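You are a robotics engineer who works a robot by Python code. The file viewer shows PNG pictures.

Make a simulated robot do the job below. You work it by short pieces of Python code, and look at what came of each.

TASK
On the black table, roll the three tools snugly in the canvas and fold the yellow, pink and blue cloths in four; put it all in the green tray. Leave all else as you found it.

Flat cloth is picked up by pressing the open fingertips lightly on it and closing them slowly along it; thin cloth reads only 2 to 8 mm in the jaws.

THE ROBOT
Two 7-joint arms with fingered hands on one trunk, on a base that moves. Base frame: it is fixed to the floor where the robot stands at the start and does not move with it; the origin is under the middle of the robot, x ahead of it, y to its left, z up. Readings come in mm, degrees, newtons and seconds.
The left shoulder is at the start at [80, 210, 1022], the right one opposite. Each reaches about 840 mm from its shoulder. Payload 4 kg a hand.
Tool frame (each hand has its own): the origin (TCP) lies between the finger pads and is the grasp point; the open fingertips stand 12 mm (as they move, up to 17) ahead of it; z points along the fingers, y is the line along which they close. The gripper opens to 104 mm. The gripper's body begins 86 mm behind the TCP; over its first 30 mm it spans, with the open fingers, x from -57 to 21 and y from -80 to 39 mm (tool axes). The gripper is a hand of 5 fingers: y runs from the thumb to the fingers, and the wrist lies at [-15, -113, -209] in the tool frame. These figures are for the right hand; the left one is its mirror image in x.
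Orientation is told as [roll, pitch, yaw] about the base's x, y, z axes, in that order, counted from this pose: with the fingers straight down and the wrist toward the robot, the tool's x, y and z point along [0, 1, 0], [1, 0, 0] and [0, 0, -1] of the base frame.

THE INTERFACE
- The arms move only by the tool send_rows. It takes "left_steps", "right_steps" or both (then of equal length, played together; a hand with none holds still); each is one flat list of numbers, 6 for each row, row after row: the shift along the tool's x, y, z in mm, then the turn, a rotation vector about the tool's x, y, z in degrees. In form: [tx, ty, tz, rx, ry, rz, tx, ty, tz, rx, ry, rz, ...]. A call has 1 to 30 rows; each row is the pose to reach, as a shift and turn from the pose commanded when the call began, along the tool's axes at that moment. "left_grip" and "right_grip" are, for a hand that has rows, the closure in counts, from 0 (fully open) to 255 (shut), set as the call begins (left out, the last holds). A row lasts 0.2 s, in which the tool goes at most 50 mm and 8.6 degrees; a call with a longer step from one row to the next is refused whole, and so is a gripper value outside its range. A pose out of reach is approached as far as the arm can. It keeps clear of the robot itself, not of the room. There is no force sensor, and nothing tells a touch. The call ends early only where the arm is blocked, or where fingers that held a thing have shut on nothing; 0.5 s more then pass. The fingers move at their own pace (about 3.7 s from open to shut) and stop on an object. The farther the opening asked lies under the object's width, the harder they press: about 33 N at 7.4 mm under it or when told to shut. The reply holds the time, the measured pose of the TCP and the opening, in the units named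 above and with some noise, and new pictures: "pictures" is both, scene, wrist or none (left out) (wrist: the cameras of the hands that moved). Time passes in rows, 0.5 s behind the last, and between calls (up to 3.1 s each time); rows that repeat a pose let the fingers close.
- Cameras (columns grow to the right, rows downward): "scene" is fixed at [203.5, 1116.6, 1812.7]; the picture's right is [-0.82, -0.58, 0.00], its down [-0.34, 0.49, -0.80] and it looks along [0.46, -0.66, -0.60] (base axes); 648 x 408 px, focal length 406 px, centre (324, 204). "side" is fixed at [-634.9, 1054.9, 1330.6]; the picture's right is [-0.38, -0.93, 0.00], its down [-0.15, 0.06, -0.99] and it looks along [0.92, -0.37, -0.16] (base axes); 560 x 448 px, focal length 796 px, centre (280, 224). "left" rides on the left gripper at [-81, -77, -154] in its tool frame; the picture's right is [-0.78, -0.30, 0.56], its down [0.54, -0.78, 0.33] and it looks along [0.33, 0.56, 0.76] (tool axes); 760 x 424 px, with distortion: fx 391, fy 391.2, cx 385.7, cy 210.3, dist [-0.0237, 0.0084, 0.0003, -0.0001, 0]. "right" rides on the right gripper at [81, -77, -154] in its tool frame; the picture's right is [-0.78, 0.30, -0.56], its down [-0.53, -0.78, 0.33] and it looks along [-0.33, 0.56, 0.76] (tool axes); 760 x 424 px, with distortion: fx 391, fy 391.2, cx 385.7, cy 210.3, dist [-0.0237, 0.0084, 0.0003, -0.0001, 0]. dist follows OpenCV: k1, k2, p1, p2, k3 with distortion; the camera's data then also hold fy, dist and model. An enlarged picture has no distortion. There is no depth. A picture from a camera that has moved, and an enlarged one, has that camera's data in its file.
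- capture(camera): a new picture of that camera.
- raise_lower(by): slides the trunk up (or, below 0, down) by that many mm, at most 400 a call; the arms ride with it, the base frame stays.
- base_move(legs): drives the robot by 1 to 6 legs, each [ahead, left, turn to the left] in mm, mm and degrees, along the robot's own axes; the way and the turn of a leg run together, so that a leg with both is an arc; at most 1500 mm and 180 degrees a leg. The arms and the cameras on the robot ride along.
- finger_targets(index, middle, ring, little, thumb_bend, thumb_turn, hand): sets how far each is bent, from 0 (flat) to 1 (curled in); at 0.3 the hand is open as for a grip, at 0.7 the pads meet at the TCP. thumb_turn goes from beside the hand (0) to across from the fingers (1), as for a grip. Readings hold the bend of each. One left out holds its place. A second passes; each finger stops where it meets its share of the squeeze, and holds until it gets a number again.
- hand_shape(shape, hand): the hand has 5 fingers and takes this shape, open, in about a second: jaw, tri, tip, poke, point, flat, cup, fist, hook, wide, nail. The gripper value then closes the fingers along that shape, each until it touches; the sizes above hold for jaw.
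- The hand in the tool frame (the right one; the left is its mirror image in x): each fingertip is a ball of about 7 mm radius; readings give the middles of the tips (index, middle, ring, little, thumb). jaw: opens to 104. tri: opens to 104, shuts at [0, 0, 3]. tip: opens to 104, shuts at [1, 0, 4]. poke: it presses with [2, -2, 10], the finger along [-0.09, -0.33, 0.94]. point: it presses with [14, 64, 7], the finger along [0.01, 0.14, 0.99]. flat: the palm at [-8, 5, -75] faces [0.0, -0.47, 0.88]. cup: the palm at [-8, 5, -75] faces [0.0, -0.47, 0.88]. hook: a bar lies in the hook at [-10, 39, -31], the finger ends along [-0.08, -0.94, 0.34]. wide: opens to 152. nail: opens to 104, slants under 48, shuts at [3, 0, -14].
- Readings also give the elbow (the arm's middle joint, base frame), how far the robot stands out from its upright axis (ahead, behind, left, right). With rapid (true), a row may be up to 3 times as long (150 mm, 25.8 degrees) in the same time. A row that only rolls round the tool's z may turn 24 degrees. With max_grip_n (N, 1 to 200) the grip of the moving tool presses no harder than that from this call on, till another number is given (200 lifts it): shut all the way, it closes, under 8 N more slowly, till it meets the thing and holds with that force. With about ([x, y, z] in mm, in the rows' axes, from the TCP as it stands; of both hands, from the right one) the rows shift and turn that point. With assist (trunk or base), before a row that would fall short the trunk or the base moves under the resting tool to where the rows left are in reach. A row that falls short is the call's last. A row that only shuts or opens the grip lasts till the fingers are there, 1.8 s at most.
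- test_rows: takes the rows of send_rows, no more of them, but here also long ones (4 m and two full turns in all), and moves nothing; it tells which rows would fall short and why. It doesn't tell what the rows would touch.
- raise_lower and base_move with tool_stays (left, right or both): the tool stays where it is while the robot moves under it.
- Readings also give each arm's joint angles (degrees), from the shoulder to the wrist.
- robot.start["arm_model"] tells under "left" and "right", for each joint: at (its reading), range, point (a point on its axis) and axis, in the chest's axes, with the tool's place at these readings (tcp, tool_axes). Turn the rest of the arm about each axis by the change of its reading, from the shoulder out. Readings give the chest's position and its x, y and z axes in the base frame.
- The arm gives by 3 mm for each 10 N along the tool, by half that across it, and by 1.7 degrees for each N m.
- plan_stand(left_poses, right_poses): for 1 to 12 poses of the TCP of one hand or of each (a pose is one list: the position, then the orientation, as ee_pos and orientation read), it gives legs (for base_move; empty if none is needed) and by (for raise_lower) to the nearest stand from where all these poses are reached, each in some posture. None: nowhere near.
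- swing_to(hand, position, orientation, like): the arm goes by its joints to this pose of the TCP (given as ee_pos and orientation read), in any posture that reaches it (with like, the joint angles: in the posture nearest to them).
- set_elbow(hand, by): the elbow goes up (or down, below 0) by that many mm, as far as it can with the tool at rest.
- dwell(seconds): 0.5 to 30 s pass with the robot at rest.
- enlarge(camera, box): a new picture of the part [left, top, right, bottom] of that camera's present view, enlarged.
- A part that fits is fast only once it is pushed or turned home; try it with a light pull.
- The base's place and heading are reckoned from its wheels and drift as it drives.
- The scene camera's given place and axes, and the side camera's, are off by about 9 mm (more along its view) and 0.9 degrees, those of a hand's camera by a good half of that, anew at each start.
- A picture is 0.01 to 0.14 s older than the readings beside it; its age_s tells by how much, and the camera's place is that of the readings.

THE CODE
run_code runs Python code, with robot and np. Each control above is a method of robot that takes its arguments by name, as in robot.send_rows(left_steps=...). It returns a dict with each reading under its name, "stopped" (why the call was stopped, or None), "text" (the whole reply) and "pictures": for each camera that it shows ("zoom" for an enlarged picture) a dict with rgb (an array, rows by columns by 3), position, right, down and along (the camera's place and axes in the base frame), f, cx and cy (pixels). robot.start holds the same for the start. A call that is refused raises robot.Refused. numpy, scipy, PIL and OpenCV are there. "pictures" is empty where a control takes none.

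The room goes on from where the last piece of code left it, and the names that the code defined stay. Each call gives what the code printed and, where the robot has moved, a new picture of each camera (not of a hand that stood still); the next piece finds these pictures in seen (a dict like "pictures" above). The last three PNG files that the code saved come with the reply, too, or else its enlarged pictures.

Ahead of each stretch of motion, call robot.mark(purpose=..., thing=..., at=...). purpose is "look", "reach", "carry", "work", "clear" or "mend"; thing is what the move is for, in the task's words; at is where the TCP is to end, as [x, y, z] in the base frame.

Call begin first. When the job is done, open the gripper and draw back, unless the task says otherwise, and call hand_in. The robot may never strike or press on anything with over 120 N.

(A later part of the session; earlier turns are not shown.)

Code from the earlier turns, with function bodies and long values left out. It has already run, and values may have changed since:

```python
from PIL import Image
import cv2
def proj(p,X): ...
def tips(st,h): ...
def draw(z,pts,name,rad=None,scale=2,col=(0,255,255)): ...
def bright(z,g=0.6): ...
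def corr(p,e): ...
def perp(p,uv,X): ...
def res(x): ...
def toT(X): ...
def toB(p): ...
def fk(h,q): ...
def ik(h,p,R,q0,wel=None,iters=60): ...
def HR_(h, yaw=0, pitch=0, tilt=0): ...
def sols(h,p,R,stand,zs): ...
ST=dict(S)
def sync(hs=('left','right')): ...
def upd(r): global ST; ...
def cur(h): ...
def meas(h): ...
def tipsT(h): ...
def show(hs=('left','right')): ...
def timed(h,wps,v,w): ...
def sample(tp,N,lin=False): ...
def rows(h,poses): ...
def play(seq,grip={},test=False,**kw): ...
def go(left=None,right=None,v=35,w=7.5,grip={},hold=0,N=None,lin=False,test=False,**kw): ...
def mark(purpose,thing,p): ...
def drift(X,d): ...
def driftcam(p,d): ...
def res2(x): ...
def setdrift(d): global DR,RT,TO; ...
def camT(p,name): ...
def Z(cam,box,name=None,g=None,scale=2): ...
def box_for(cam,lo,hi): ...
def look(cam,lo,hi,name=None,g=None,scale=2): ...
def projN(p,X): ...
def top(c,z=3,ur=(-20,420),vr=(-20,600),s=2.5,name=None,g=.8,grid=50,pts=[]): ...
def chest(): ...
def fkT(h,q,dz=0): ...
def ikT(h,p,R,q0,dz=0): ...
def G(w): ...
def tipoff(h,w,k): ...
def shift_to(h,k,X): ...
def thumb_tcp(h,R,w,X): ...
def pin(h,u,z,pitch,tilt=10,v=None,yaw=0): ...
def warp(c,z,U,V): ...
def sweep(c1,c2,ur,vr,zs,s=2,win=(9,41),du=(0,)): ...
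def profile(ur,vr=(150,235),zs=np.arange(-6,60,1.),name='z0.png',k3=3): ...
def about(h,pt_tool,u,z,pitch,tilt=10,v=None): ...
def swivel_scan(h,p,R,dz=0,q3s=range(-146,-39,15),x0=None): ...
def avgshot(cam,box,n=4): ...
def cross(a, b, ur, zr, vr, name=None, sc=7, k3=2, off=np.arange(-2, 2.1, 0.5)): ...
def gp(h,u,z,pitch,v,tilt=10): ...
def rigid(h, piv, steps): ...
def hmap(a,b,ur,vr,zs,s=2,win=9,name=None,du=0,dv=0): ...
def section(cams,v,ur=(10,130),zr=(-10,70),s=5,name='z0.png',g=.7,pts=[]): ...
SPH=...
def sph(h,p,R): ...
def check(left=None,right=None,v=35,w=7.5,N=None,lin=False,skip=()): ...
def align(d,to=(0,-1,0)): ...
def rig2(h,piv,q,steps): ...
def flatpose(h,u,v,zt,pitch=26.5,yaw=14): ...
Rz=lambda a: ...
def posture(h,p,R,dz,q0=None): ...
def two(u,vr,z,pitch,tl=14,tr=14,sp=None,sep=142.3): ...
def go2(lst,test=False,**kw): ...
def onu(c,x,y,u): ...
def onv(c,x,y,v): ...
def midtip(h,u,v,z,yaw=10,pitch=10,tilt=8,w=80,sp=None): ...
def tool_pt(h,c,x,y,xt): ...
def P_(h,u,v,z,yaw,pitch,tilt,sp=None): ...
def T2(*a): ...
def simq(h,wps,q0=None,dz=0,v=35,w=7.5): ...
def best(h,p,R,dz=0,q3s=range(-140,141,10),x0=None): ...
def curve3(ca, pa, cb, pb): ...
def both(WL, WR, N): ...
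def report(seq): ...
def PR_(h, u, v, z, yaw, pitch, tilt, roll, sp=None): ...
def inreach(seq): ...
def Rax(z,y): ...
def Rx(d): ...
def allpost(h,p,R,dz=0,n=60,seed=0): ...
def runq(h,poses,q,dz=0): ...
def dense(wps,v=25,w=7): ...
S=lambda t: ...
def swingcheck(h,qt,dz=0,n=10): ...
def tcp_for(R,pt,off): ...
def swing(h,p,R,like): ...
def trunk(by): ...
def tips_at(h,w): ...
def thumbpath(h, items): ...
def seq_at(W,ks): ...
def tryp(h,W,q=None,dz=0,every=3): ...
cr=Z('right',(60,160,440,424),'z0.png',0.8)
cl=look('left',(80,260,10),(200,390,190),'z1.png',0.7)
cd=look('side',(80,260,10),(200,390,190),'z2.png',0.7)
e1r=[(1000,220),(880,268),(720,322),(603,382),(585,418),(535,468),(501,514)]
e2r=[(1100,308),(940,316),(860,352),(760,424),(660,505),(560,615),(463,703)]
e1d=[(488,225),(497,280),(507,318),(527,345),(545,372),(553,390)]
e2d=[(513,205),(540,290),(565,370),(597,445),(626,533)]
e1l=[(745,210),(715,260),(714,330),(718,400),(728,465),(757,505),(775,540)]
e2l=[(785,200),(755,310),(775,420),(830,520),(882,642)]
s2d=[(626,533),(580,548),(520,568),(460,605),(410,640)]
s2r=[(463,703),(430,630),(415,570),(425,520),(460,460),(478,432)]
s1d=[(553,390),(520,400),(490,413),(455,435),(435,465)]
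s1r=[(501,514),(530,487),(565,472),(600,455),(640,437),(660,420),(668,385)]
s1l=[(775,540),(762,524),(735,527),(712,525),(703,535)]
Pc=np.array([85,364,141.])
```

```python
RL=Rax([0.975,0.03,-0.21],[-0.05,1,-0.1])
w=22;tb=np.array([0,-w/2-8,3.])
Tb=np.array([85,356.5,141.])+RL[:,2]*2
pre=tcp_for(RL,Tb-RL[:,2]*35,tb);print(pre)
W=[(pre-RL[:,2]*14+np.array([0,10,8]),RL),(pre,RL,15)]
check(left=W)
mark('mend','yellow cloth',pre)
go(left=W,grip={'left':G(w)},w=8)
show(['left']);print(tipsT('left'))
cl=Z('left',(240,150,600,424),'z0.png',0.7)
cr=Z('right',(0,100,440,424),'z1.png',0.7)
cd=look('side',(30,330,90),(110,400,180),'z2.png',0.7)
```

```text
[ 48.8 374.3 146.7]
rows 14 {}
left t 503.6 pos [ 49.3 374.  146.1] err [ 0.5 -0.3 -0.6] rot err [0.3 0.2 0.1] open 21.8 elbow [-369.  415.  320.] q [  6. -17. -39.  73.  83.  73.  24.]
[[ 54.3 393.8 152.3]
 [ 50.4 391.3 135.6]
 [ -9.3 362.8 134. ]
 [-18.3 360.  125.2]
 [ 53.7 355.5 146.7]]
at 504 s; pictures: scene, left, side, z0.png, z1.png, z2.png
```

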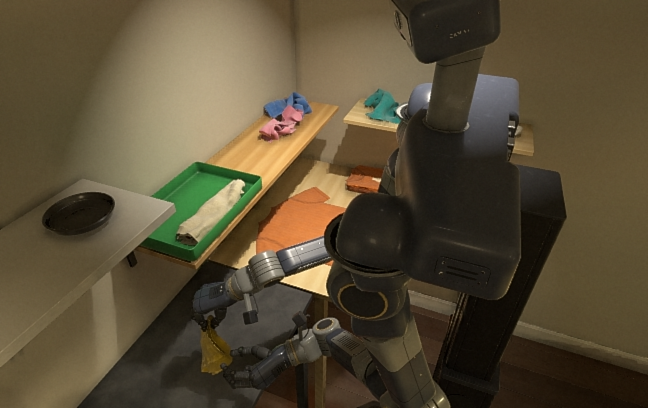

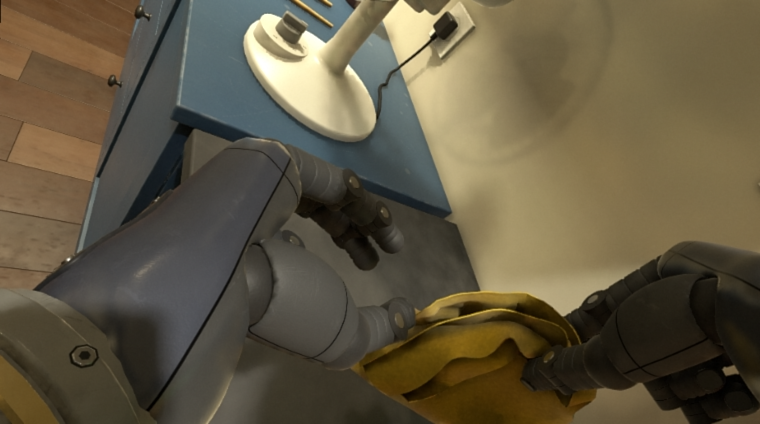

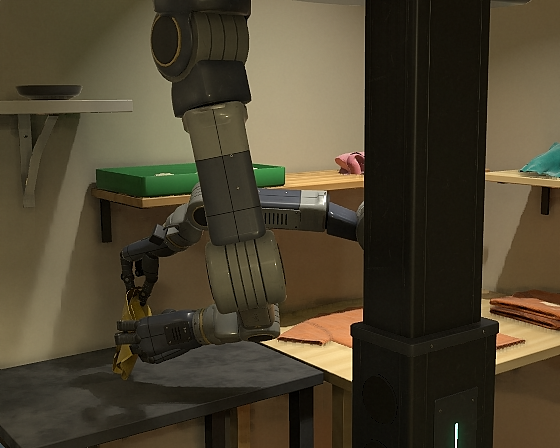

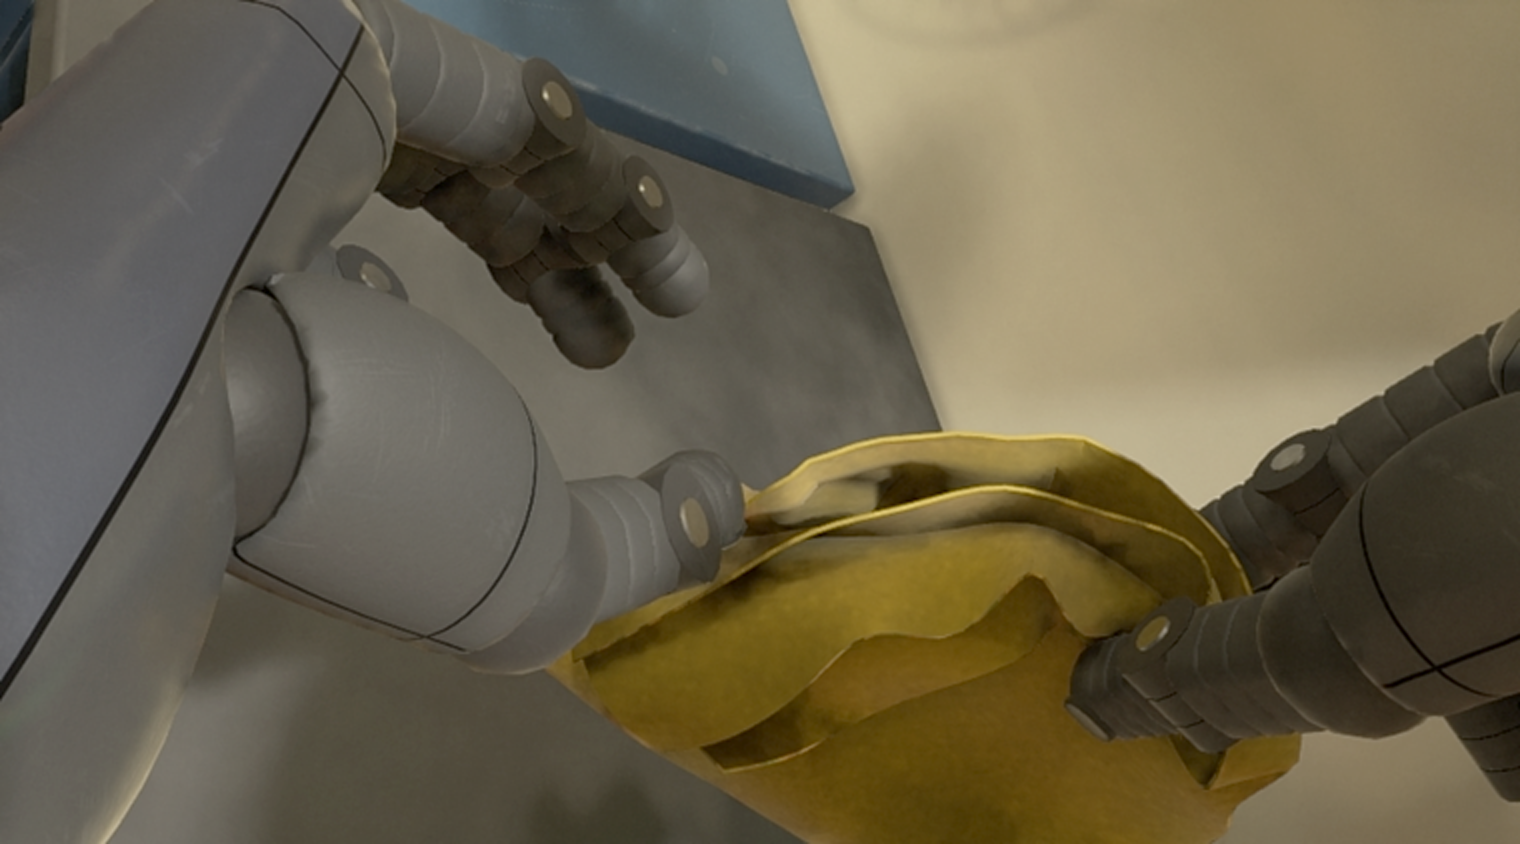

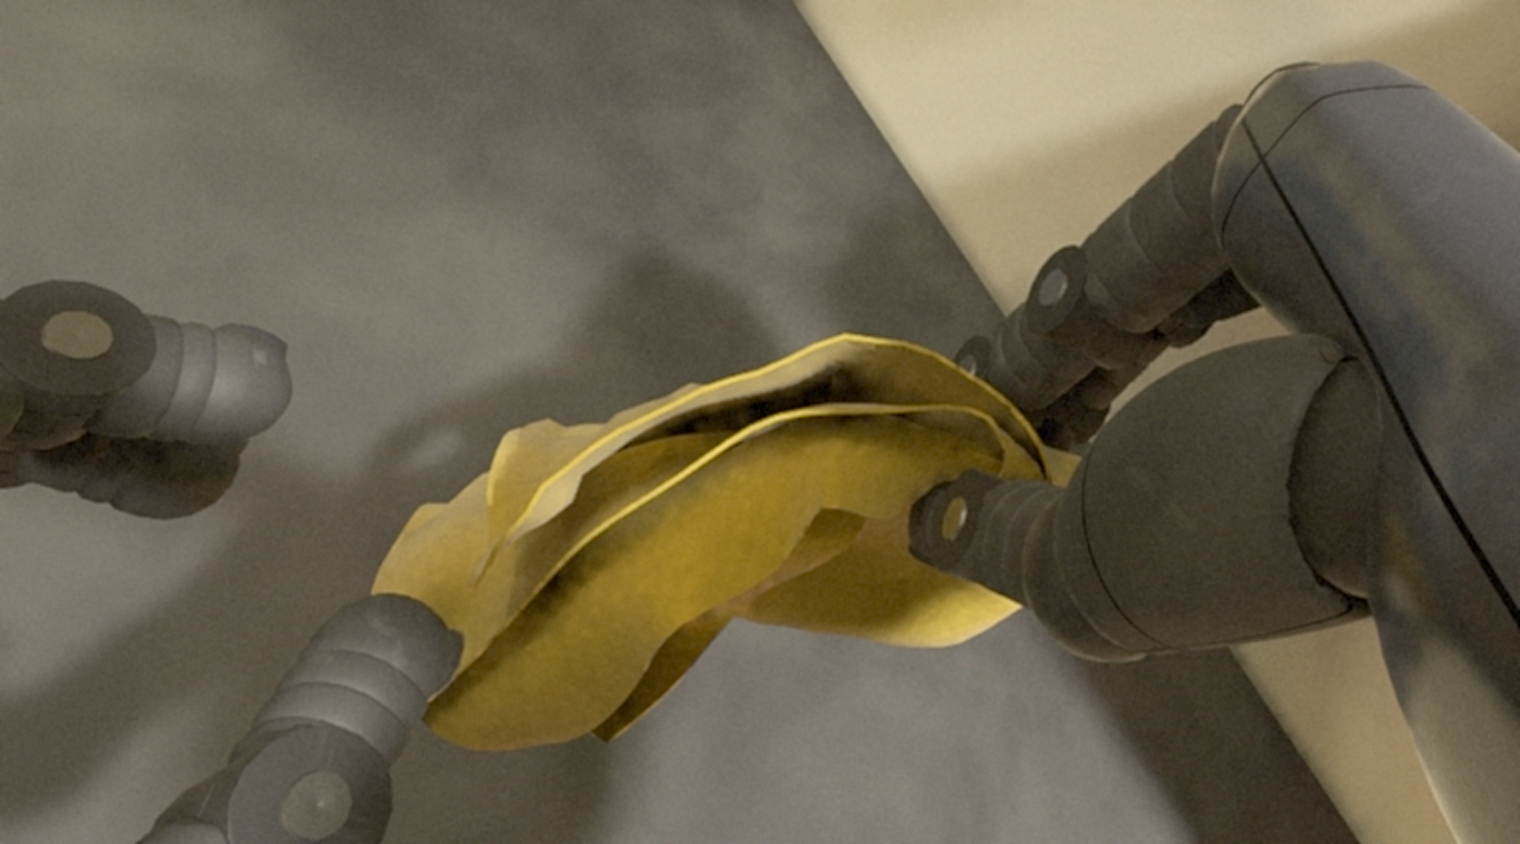

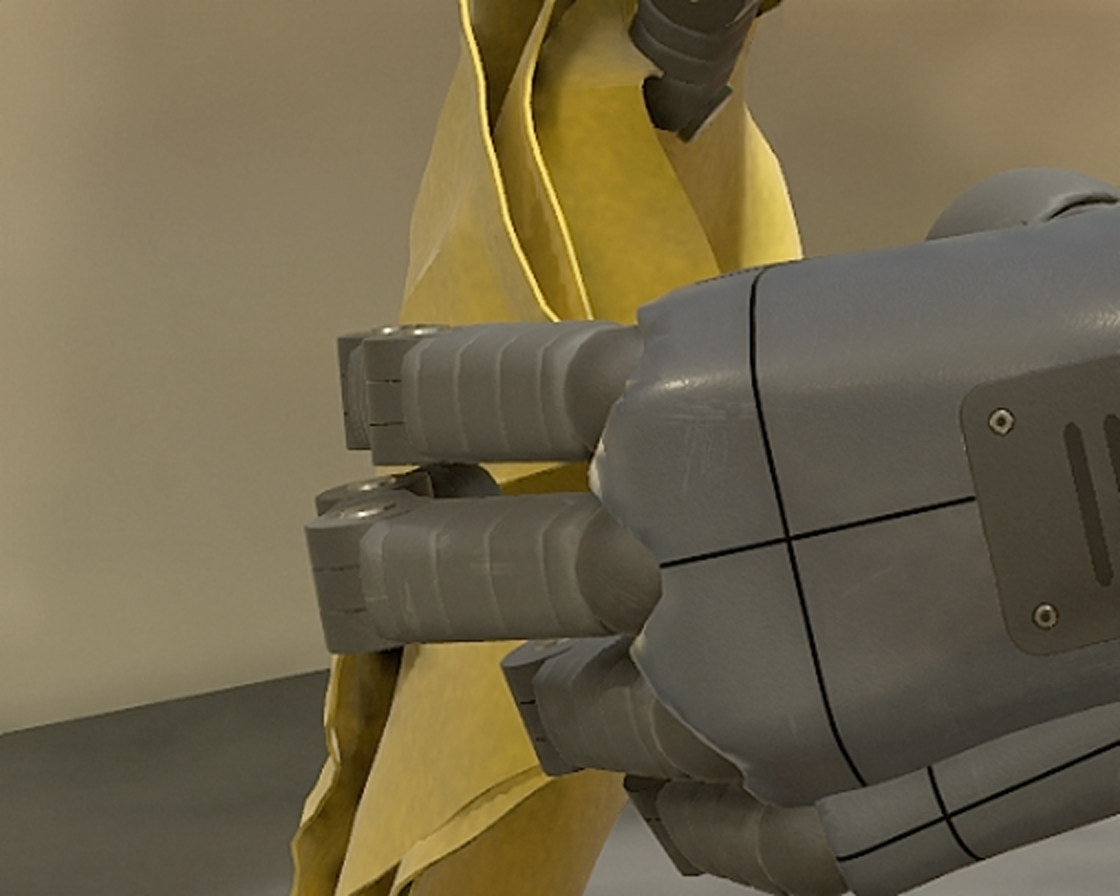

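```python
e1r=[(845,336),(760,368),(660,405),(600,445),(543,485),(515,530),(492,552),(476,585)]
e2r=[(900,408),(790,412),(740,438),(660,492),(580,548),(510,625),(425,718)]
e1l=[(1085,440),(950,434),(870,440),(808,460),(790,478),(750,500)]
e2l=[(1100,510),(1000,487),(900,506),(800,537),(700,592),(620,640),(578,660)]
for x in curve3(cl,e1l,cr,e1r): print('e1',x)
for x in curve3(cl,e2l,cr,e2r): print('e2',x)
print('thumb',T2((cl,700,492),(cr,398,655)))
print('index',T2((cl,668,280),(cr,232,385)))
Z('left',(200,0,620,200),'z0.png',0.9)
Z('side',(0,0,280,224),'z1.png',0.9)
```

```text
e1 [113.5, 356.8, 184.3, 0.0]
e1 [96.3, 362.3, 169.4, 0.0]
e1 [82.3, 362.5, 162.4, 0.0]
e1 [66.0, 358.0, 160.6, 0.0]
e1 [71.0, 358.7, 152.5, 0.0]
e1 [75.4, 359.7, 139.9, 0.6]
e2 [113.7, 345.2, 181.8, 0.1]
e2 [101.5, 352.1, 172.1, 0.0]
e2 [88.5, 352.3, 160.1, 0.0]
e2 [74.7, 350.4, 148.5, 0.0]
e2 [64.2, 346.1, 133.6, 0.0]
e2 [65.7, 344.5, 111.7, 0.6]
e2 [69.6, 344.8, 96.4, 1.7]
thumb (array([ 53.9, 355.1, 148.5]), [1.7, 1.7])
index (array([ 56. , 394.4, 149.8]), [0.5, 0.5])
at 504 s; pictures: z0.png, z1.png
```

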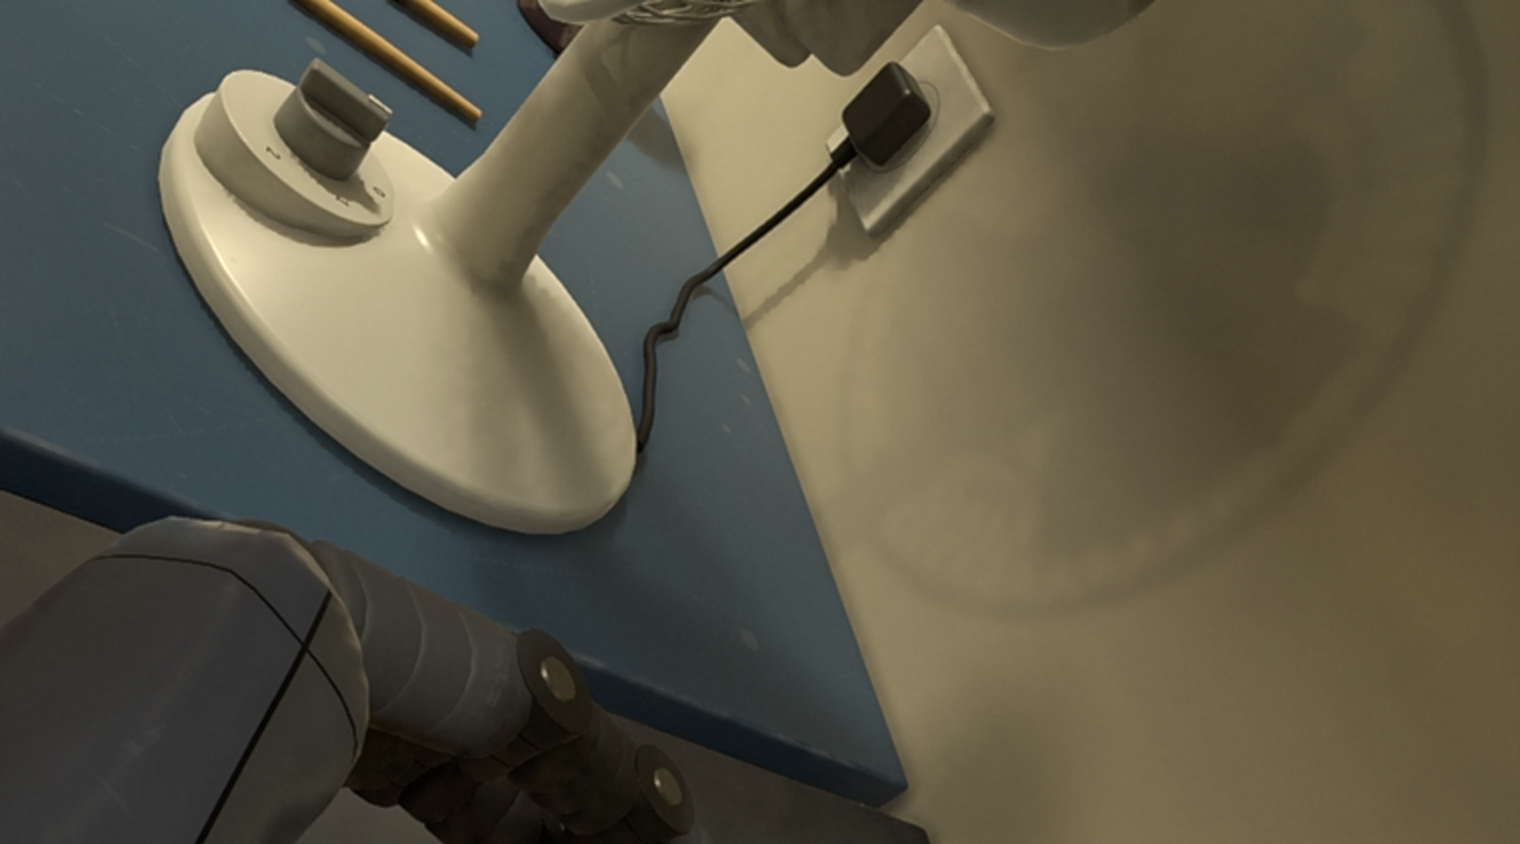

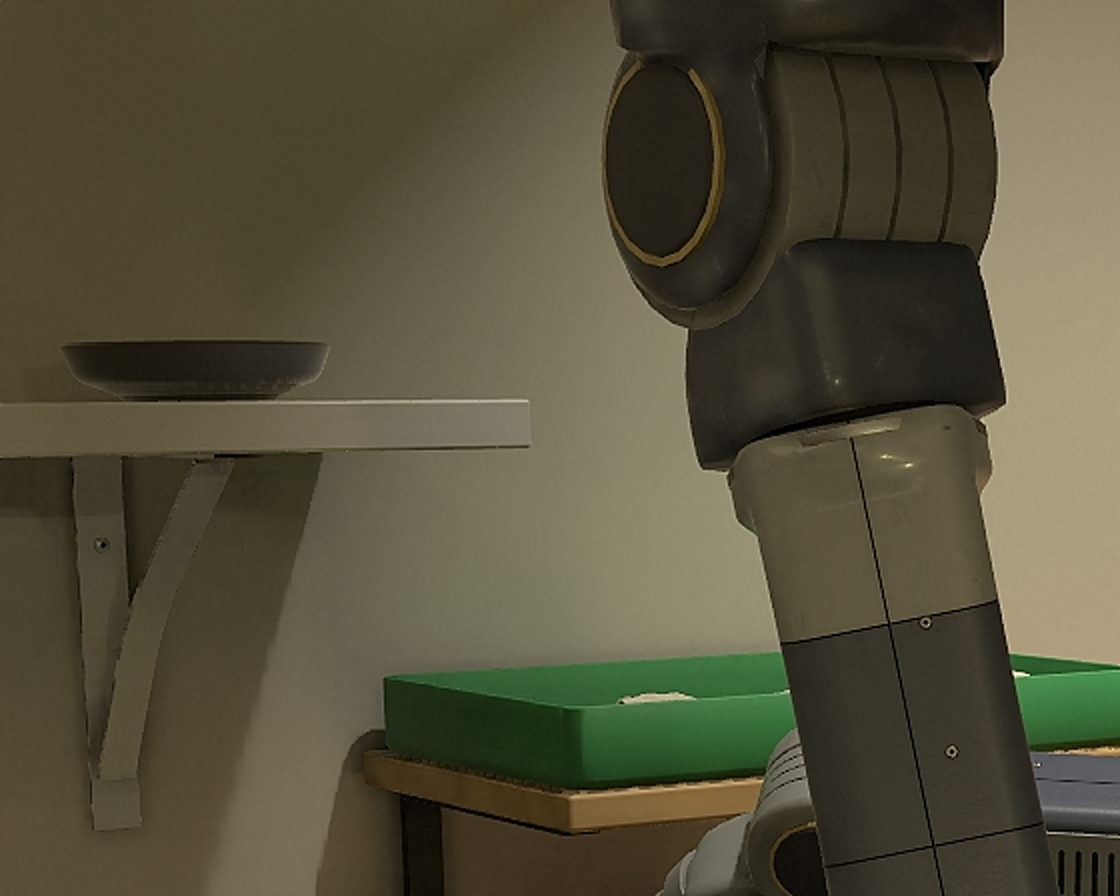

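```python
cr=Z('right',(80,220,300,380))
t0=tipsT('left')[4]
pts=[t0+RL[:,2]*d for d in (0,18,33)]
im=draw(bright(cr,.7),pts,None,rad=7)
for X in [(70,361,133),(74,364,143),(79,366,149),(83,366.5,157),(82.5,350,132.5),(90,352,151),(74,346,115),(80,363,128)]:
    uv=proj(cr,X)*2;cv2.circle(im,(int(uv[0]),int(uv[1])),5,(255,0,0),-1)
Image.fromarray(im).save('z0.png')
cs=look('scene',(30,330,100),(110,400,180))
im=draw(bright(cs,.7),pts,None,rad=7)
for X in [(70,361,133),(74,364,143),(79,366,149),(83,366.5,157),(82.5,350,132.5),(90,352,151),(74,346,115),(80,363,128)]:
    uv=proj(cs,X)*2;cv2.circle(im,(int(uv[0]),int(uv[1])),4,(255,0,0),-1)
Image.fromarray(im).save('z1.png')
print(cr['position'],cs['position'])
```

```text
[  4.4 350.3 296.6] [-339.6  801.7 1010.8]
at 504 s; pictures: z0.png, z1.png
```

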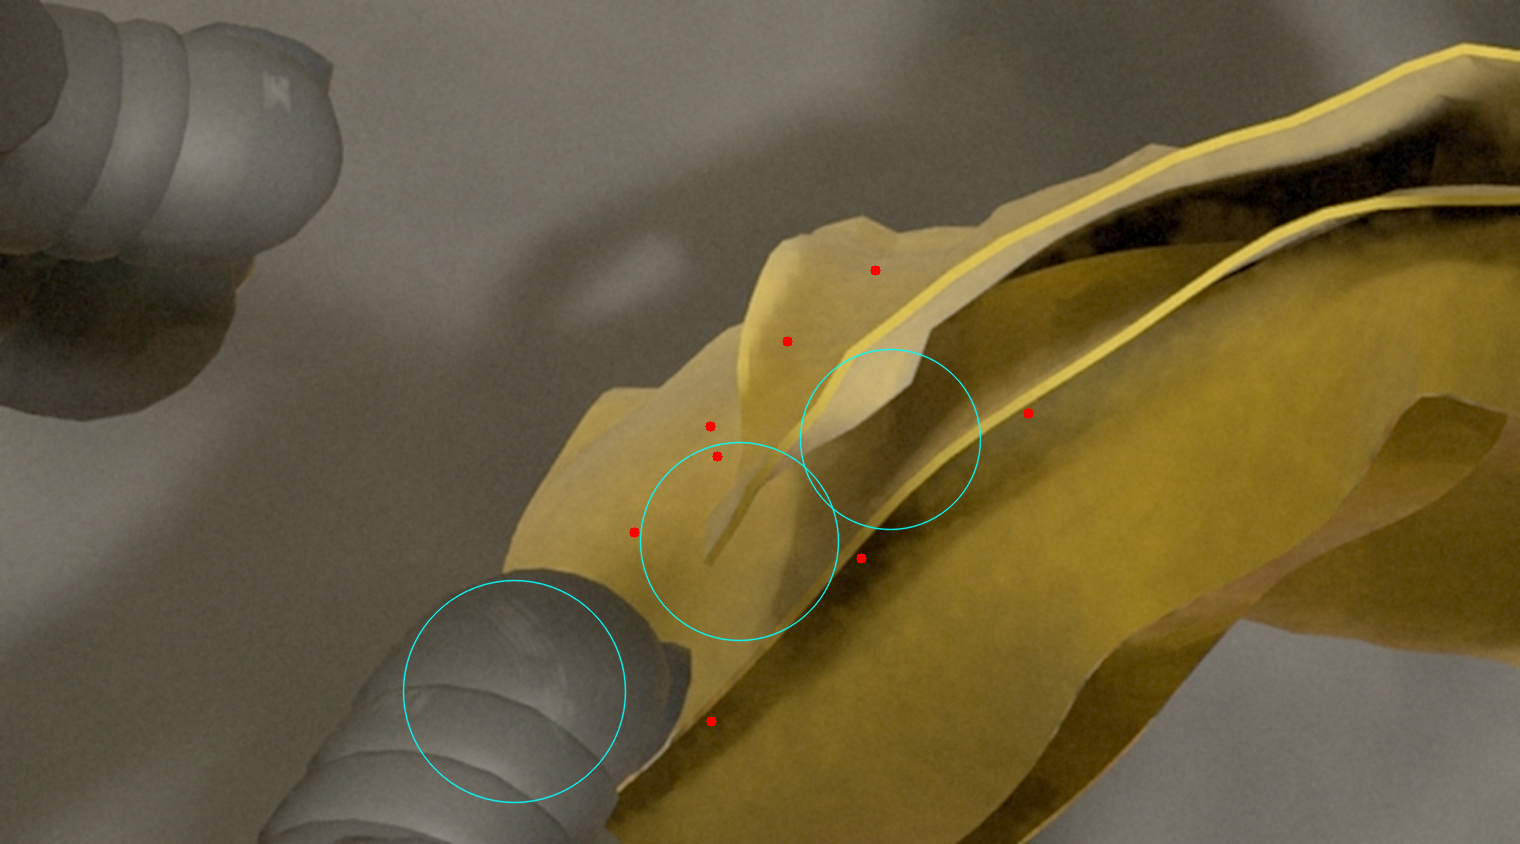

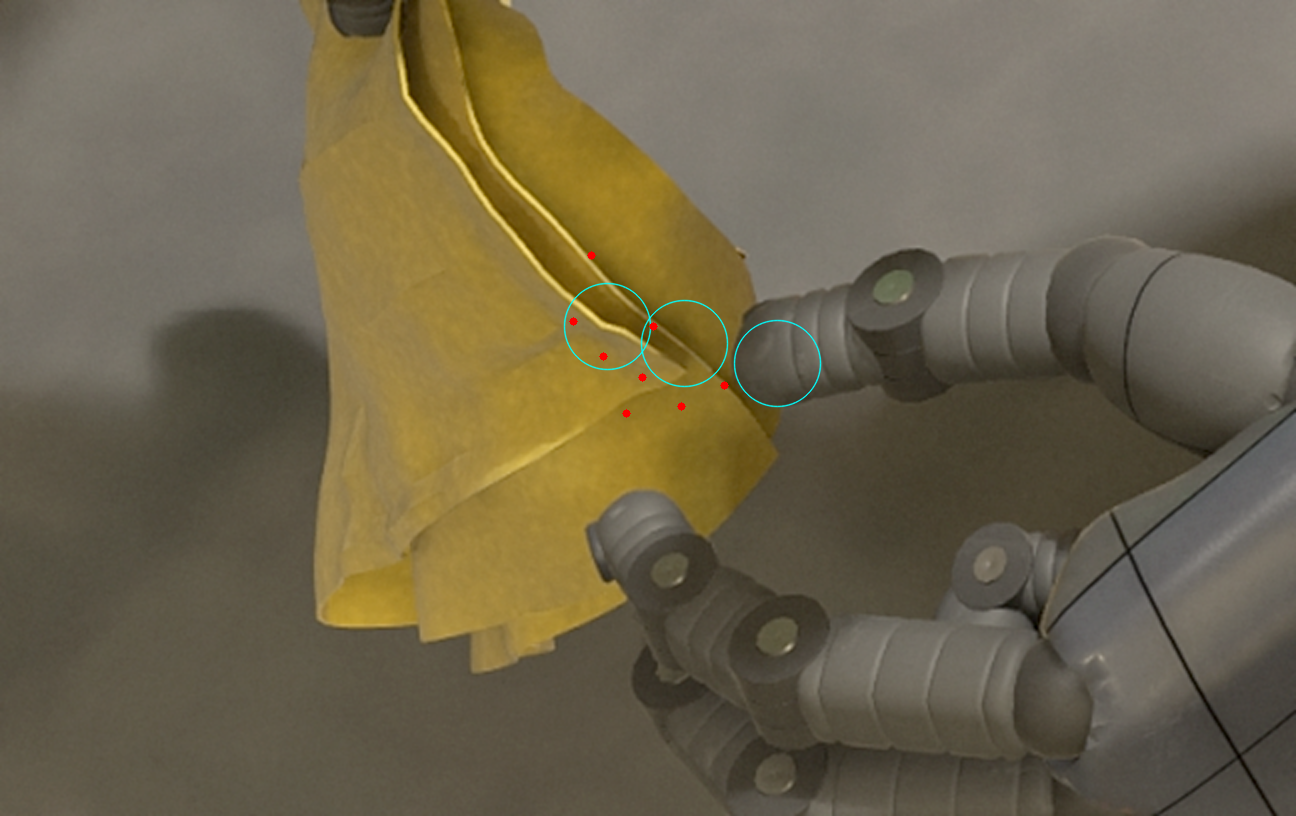

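```python
off=RL.T@(tipsT('left')[4]-meas('left')[0]);print(off)
W=[(tcp_for(RL,x,off),RL) for x in [(65,352.5,145),(76,355,143.5),(85,358.5,142)]]
mark('mend','yellow cloth',W[-1][0])
go(left=W,v=8)
show(['left']);print(tipsT('left')[[0,1,4]])
cr=Z('right',(80,200,340,390),'z0.png',.7)
cs=look('scene',(40,330,100),(120,400,180),'z1.png',.7)
cl=Z('left',(280,180,580,400),'z2.png',0.7)
```

```text
[  0.5 -18.7   3.6]
left t 505.1 pos [ 81.2 376.8 141.2] err [ 0.5 -0.3 -0.2] rot err [0.3 0.2 0.1] open 21.8 elbow [-342.  416.  311.] q [  8. -11. -41.  69.  87.  72.  24.]
[[ 86.2 396.6 147.4]
 [ 82.2 394.1 130.7]
 [ 85.5 358.2 141.8]]
at 505 s; pictures: scene, left, side, z0.png, z1.png, z2.png
```

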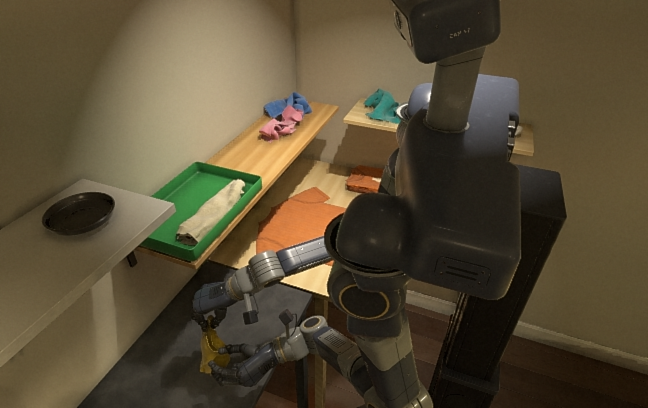

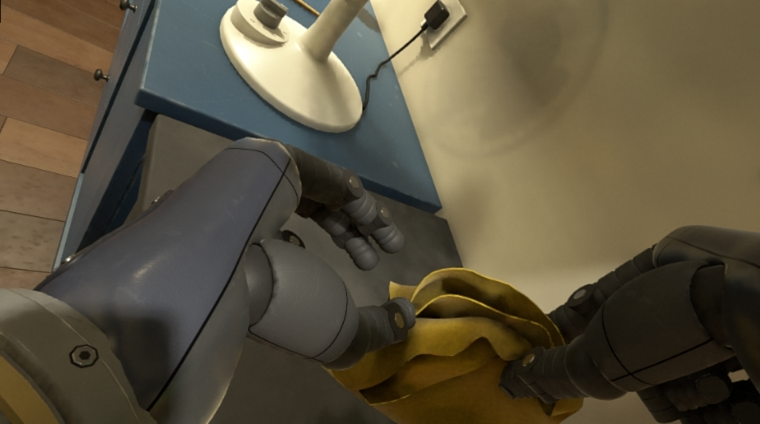

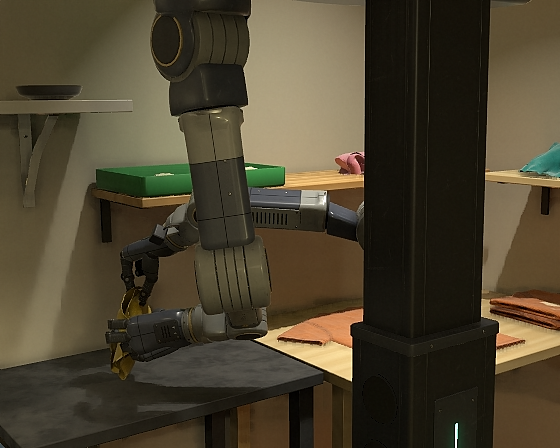

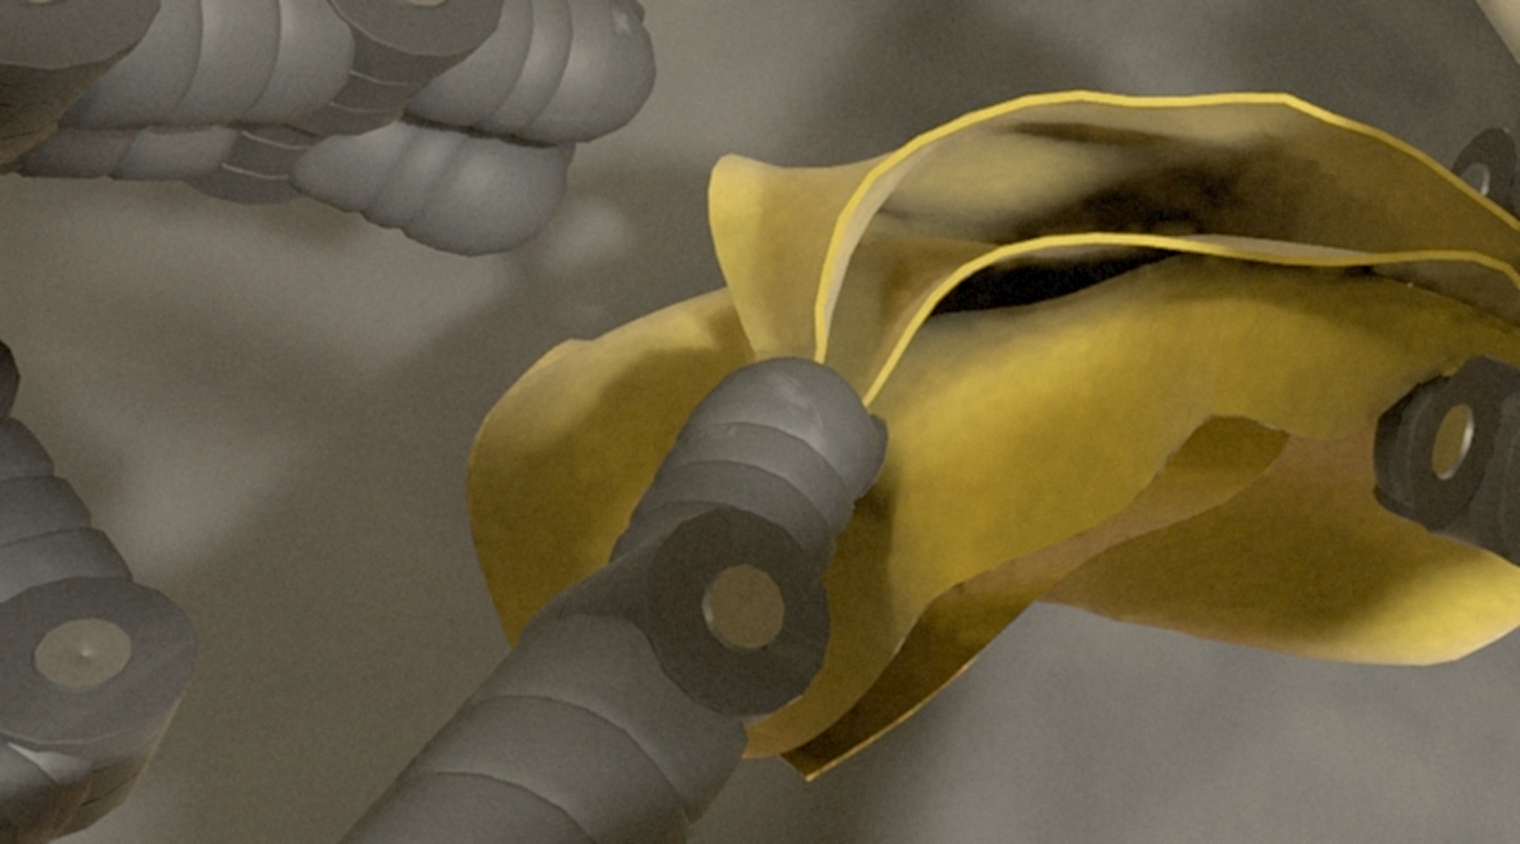

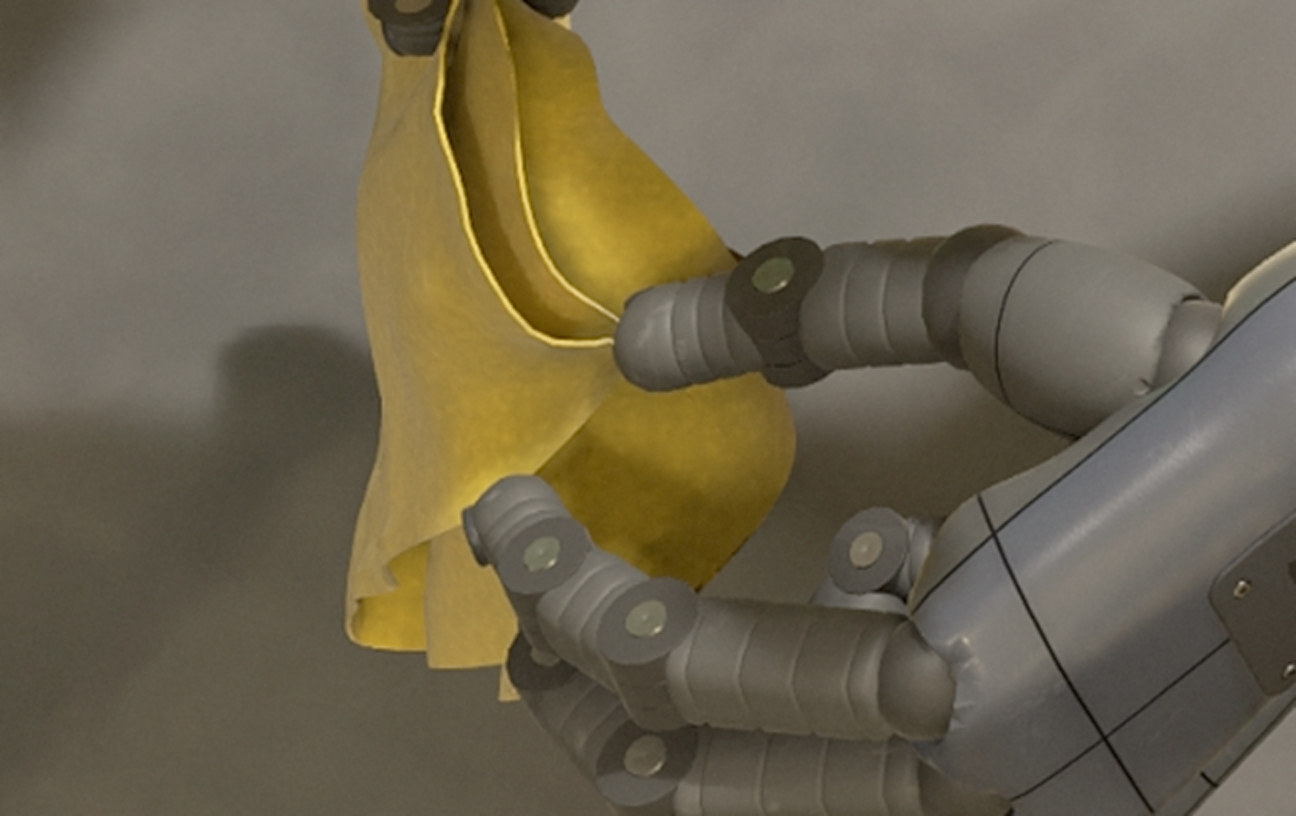

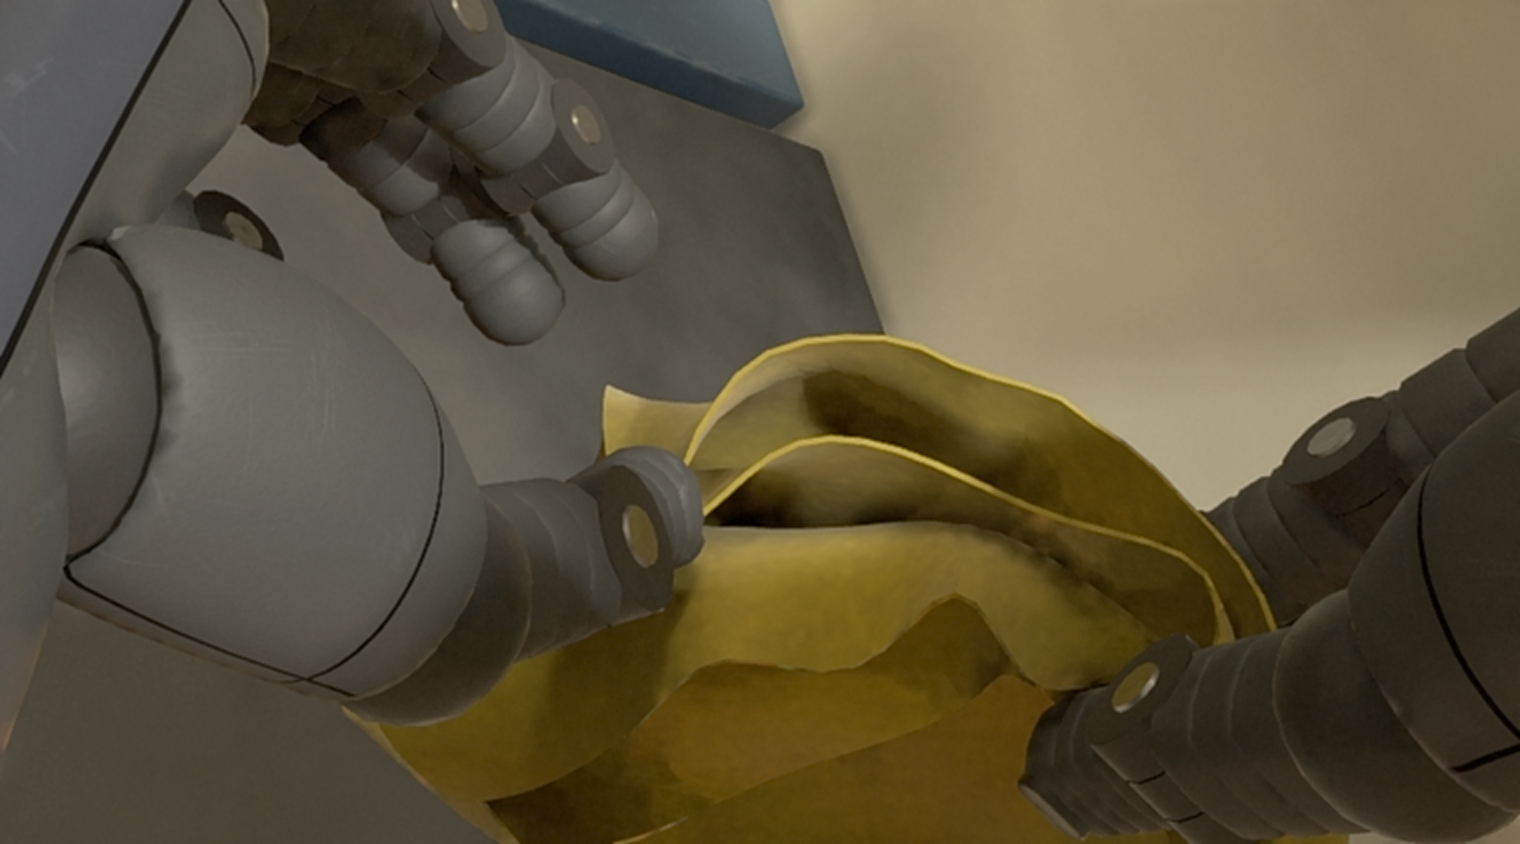

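```python
W=[(tcp_for(RL,x,off),RL) for x in [(70,355,147),(68,354,158)]]
mark('mend','yellow cloth',W[-1][0])
go(left=W,v=8,hold=1)
t0=tipsT('left')[4];print(t0)
cr=Z('right',(80,200,380,390),'z0.png',.7)
cs=look('scene',(40,330,100),(130,400,190),'z1.png',.7)
cl=Z('left',(300,200,600,424),'z2.png',0.7)
```

```text
[ 68.1 353.6 157.7]
at 507 s; pictures: scene, left, side, z0.png, z1.png, z2.png
```

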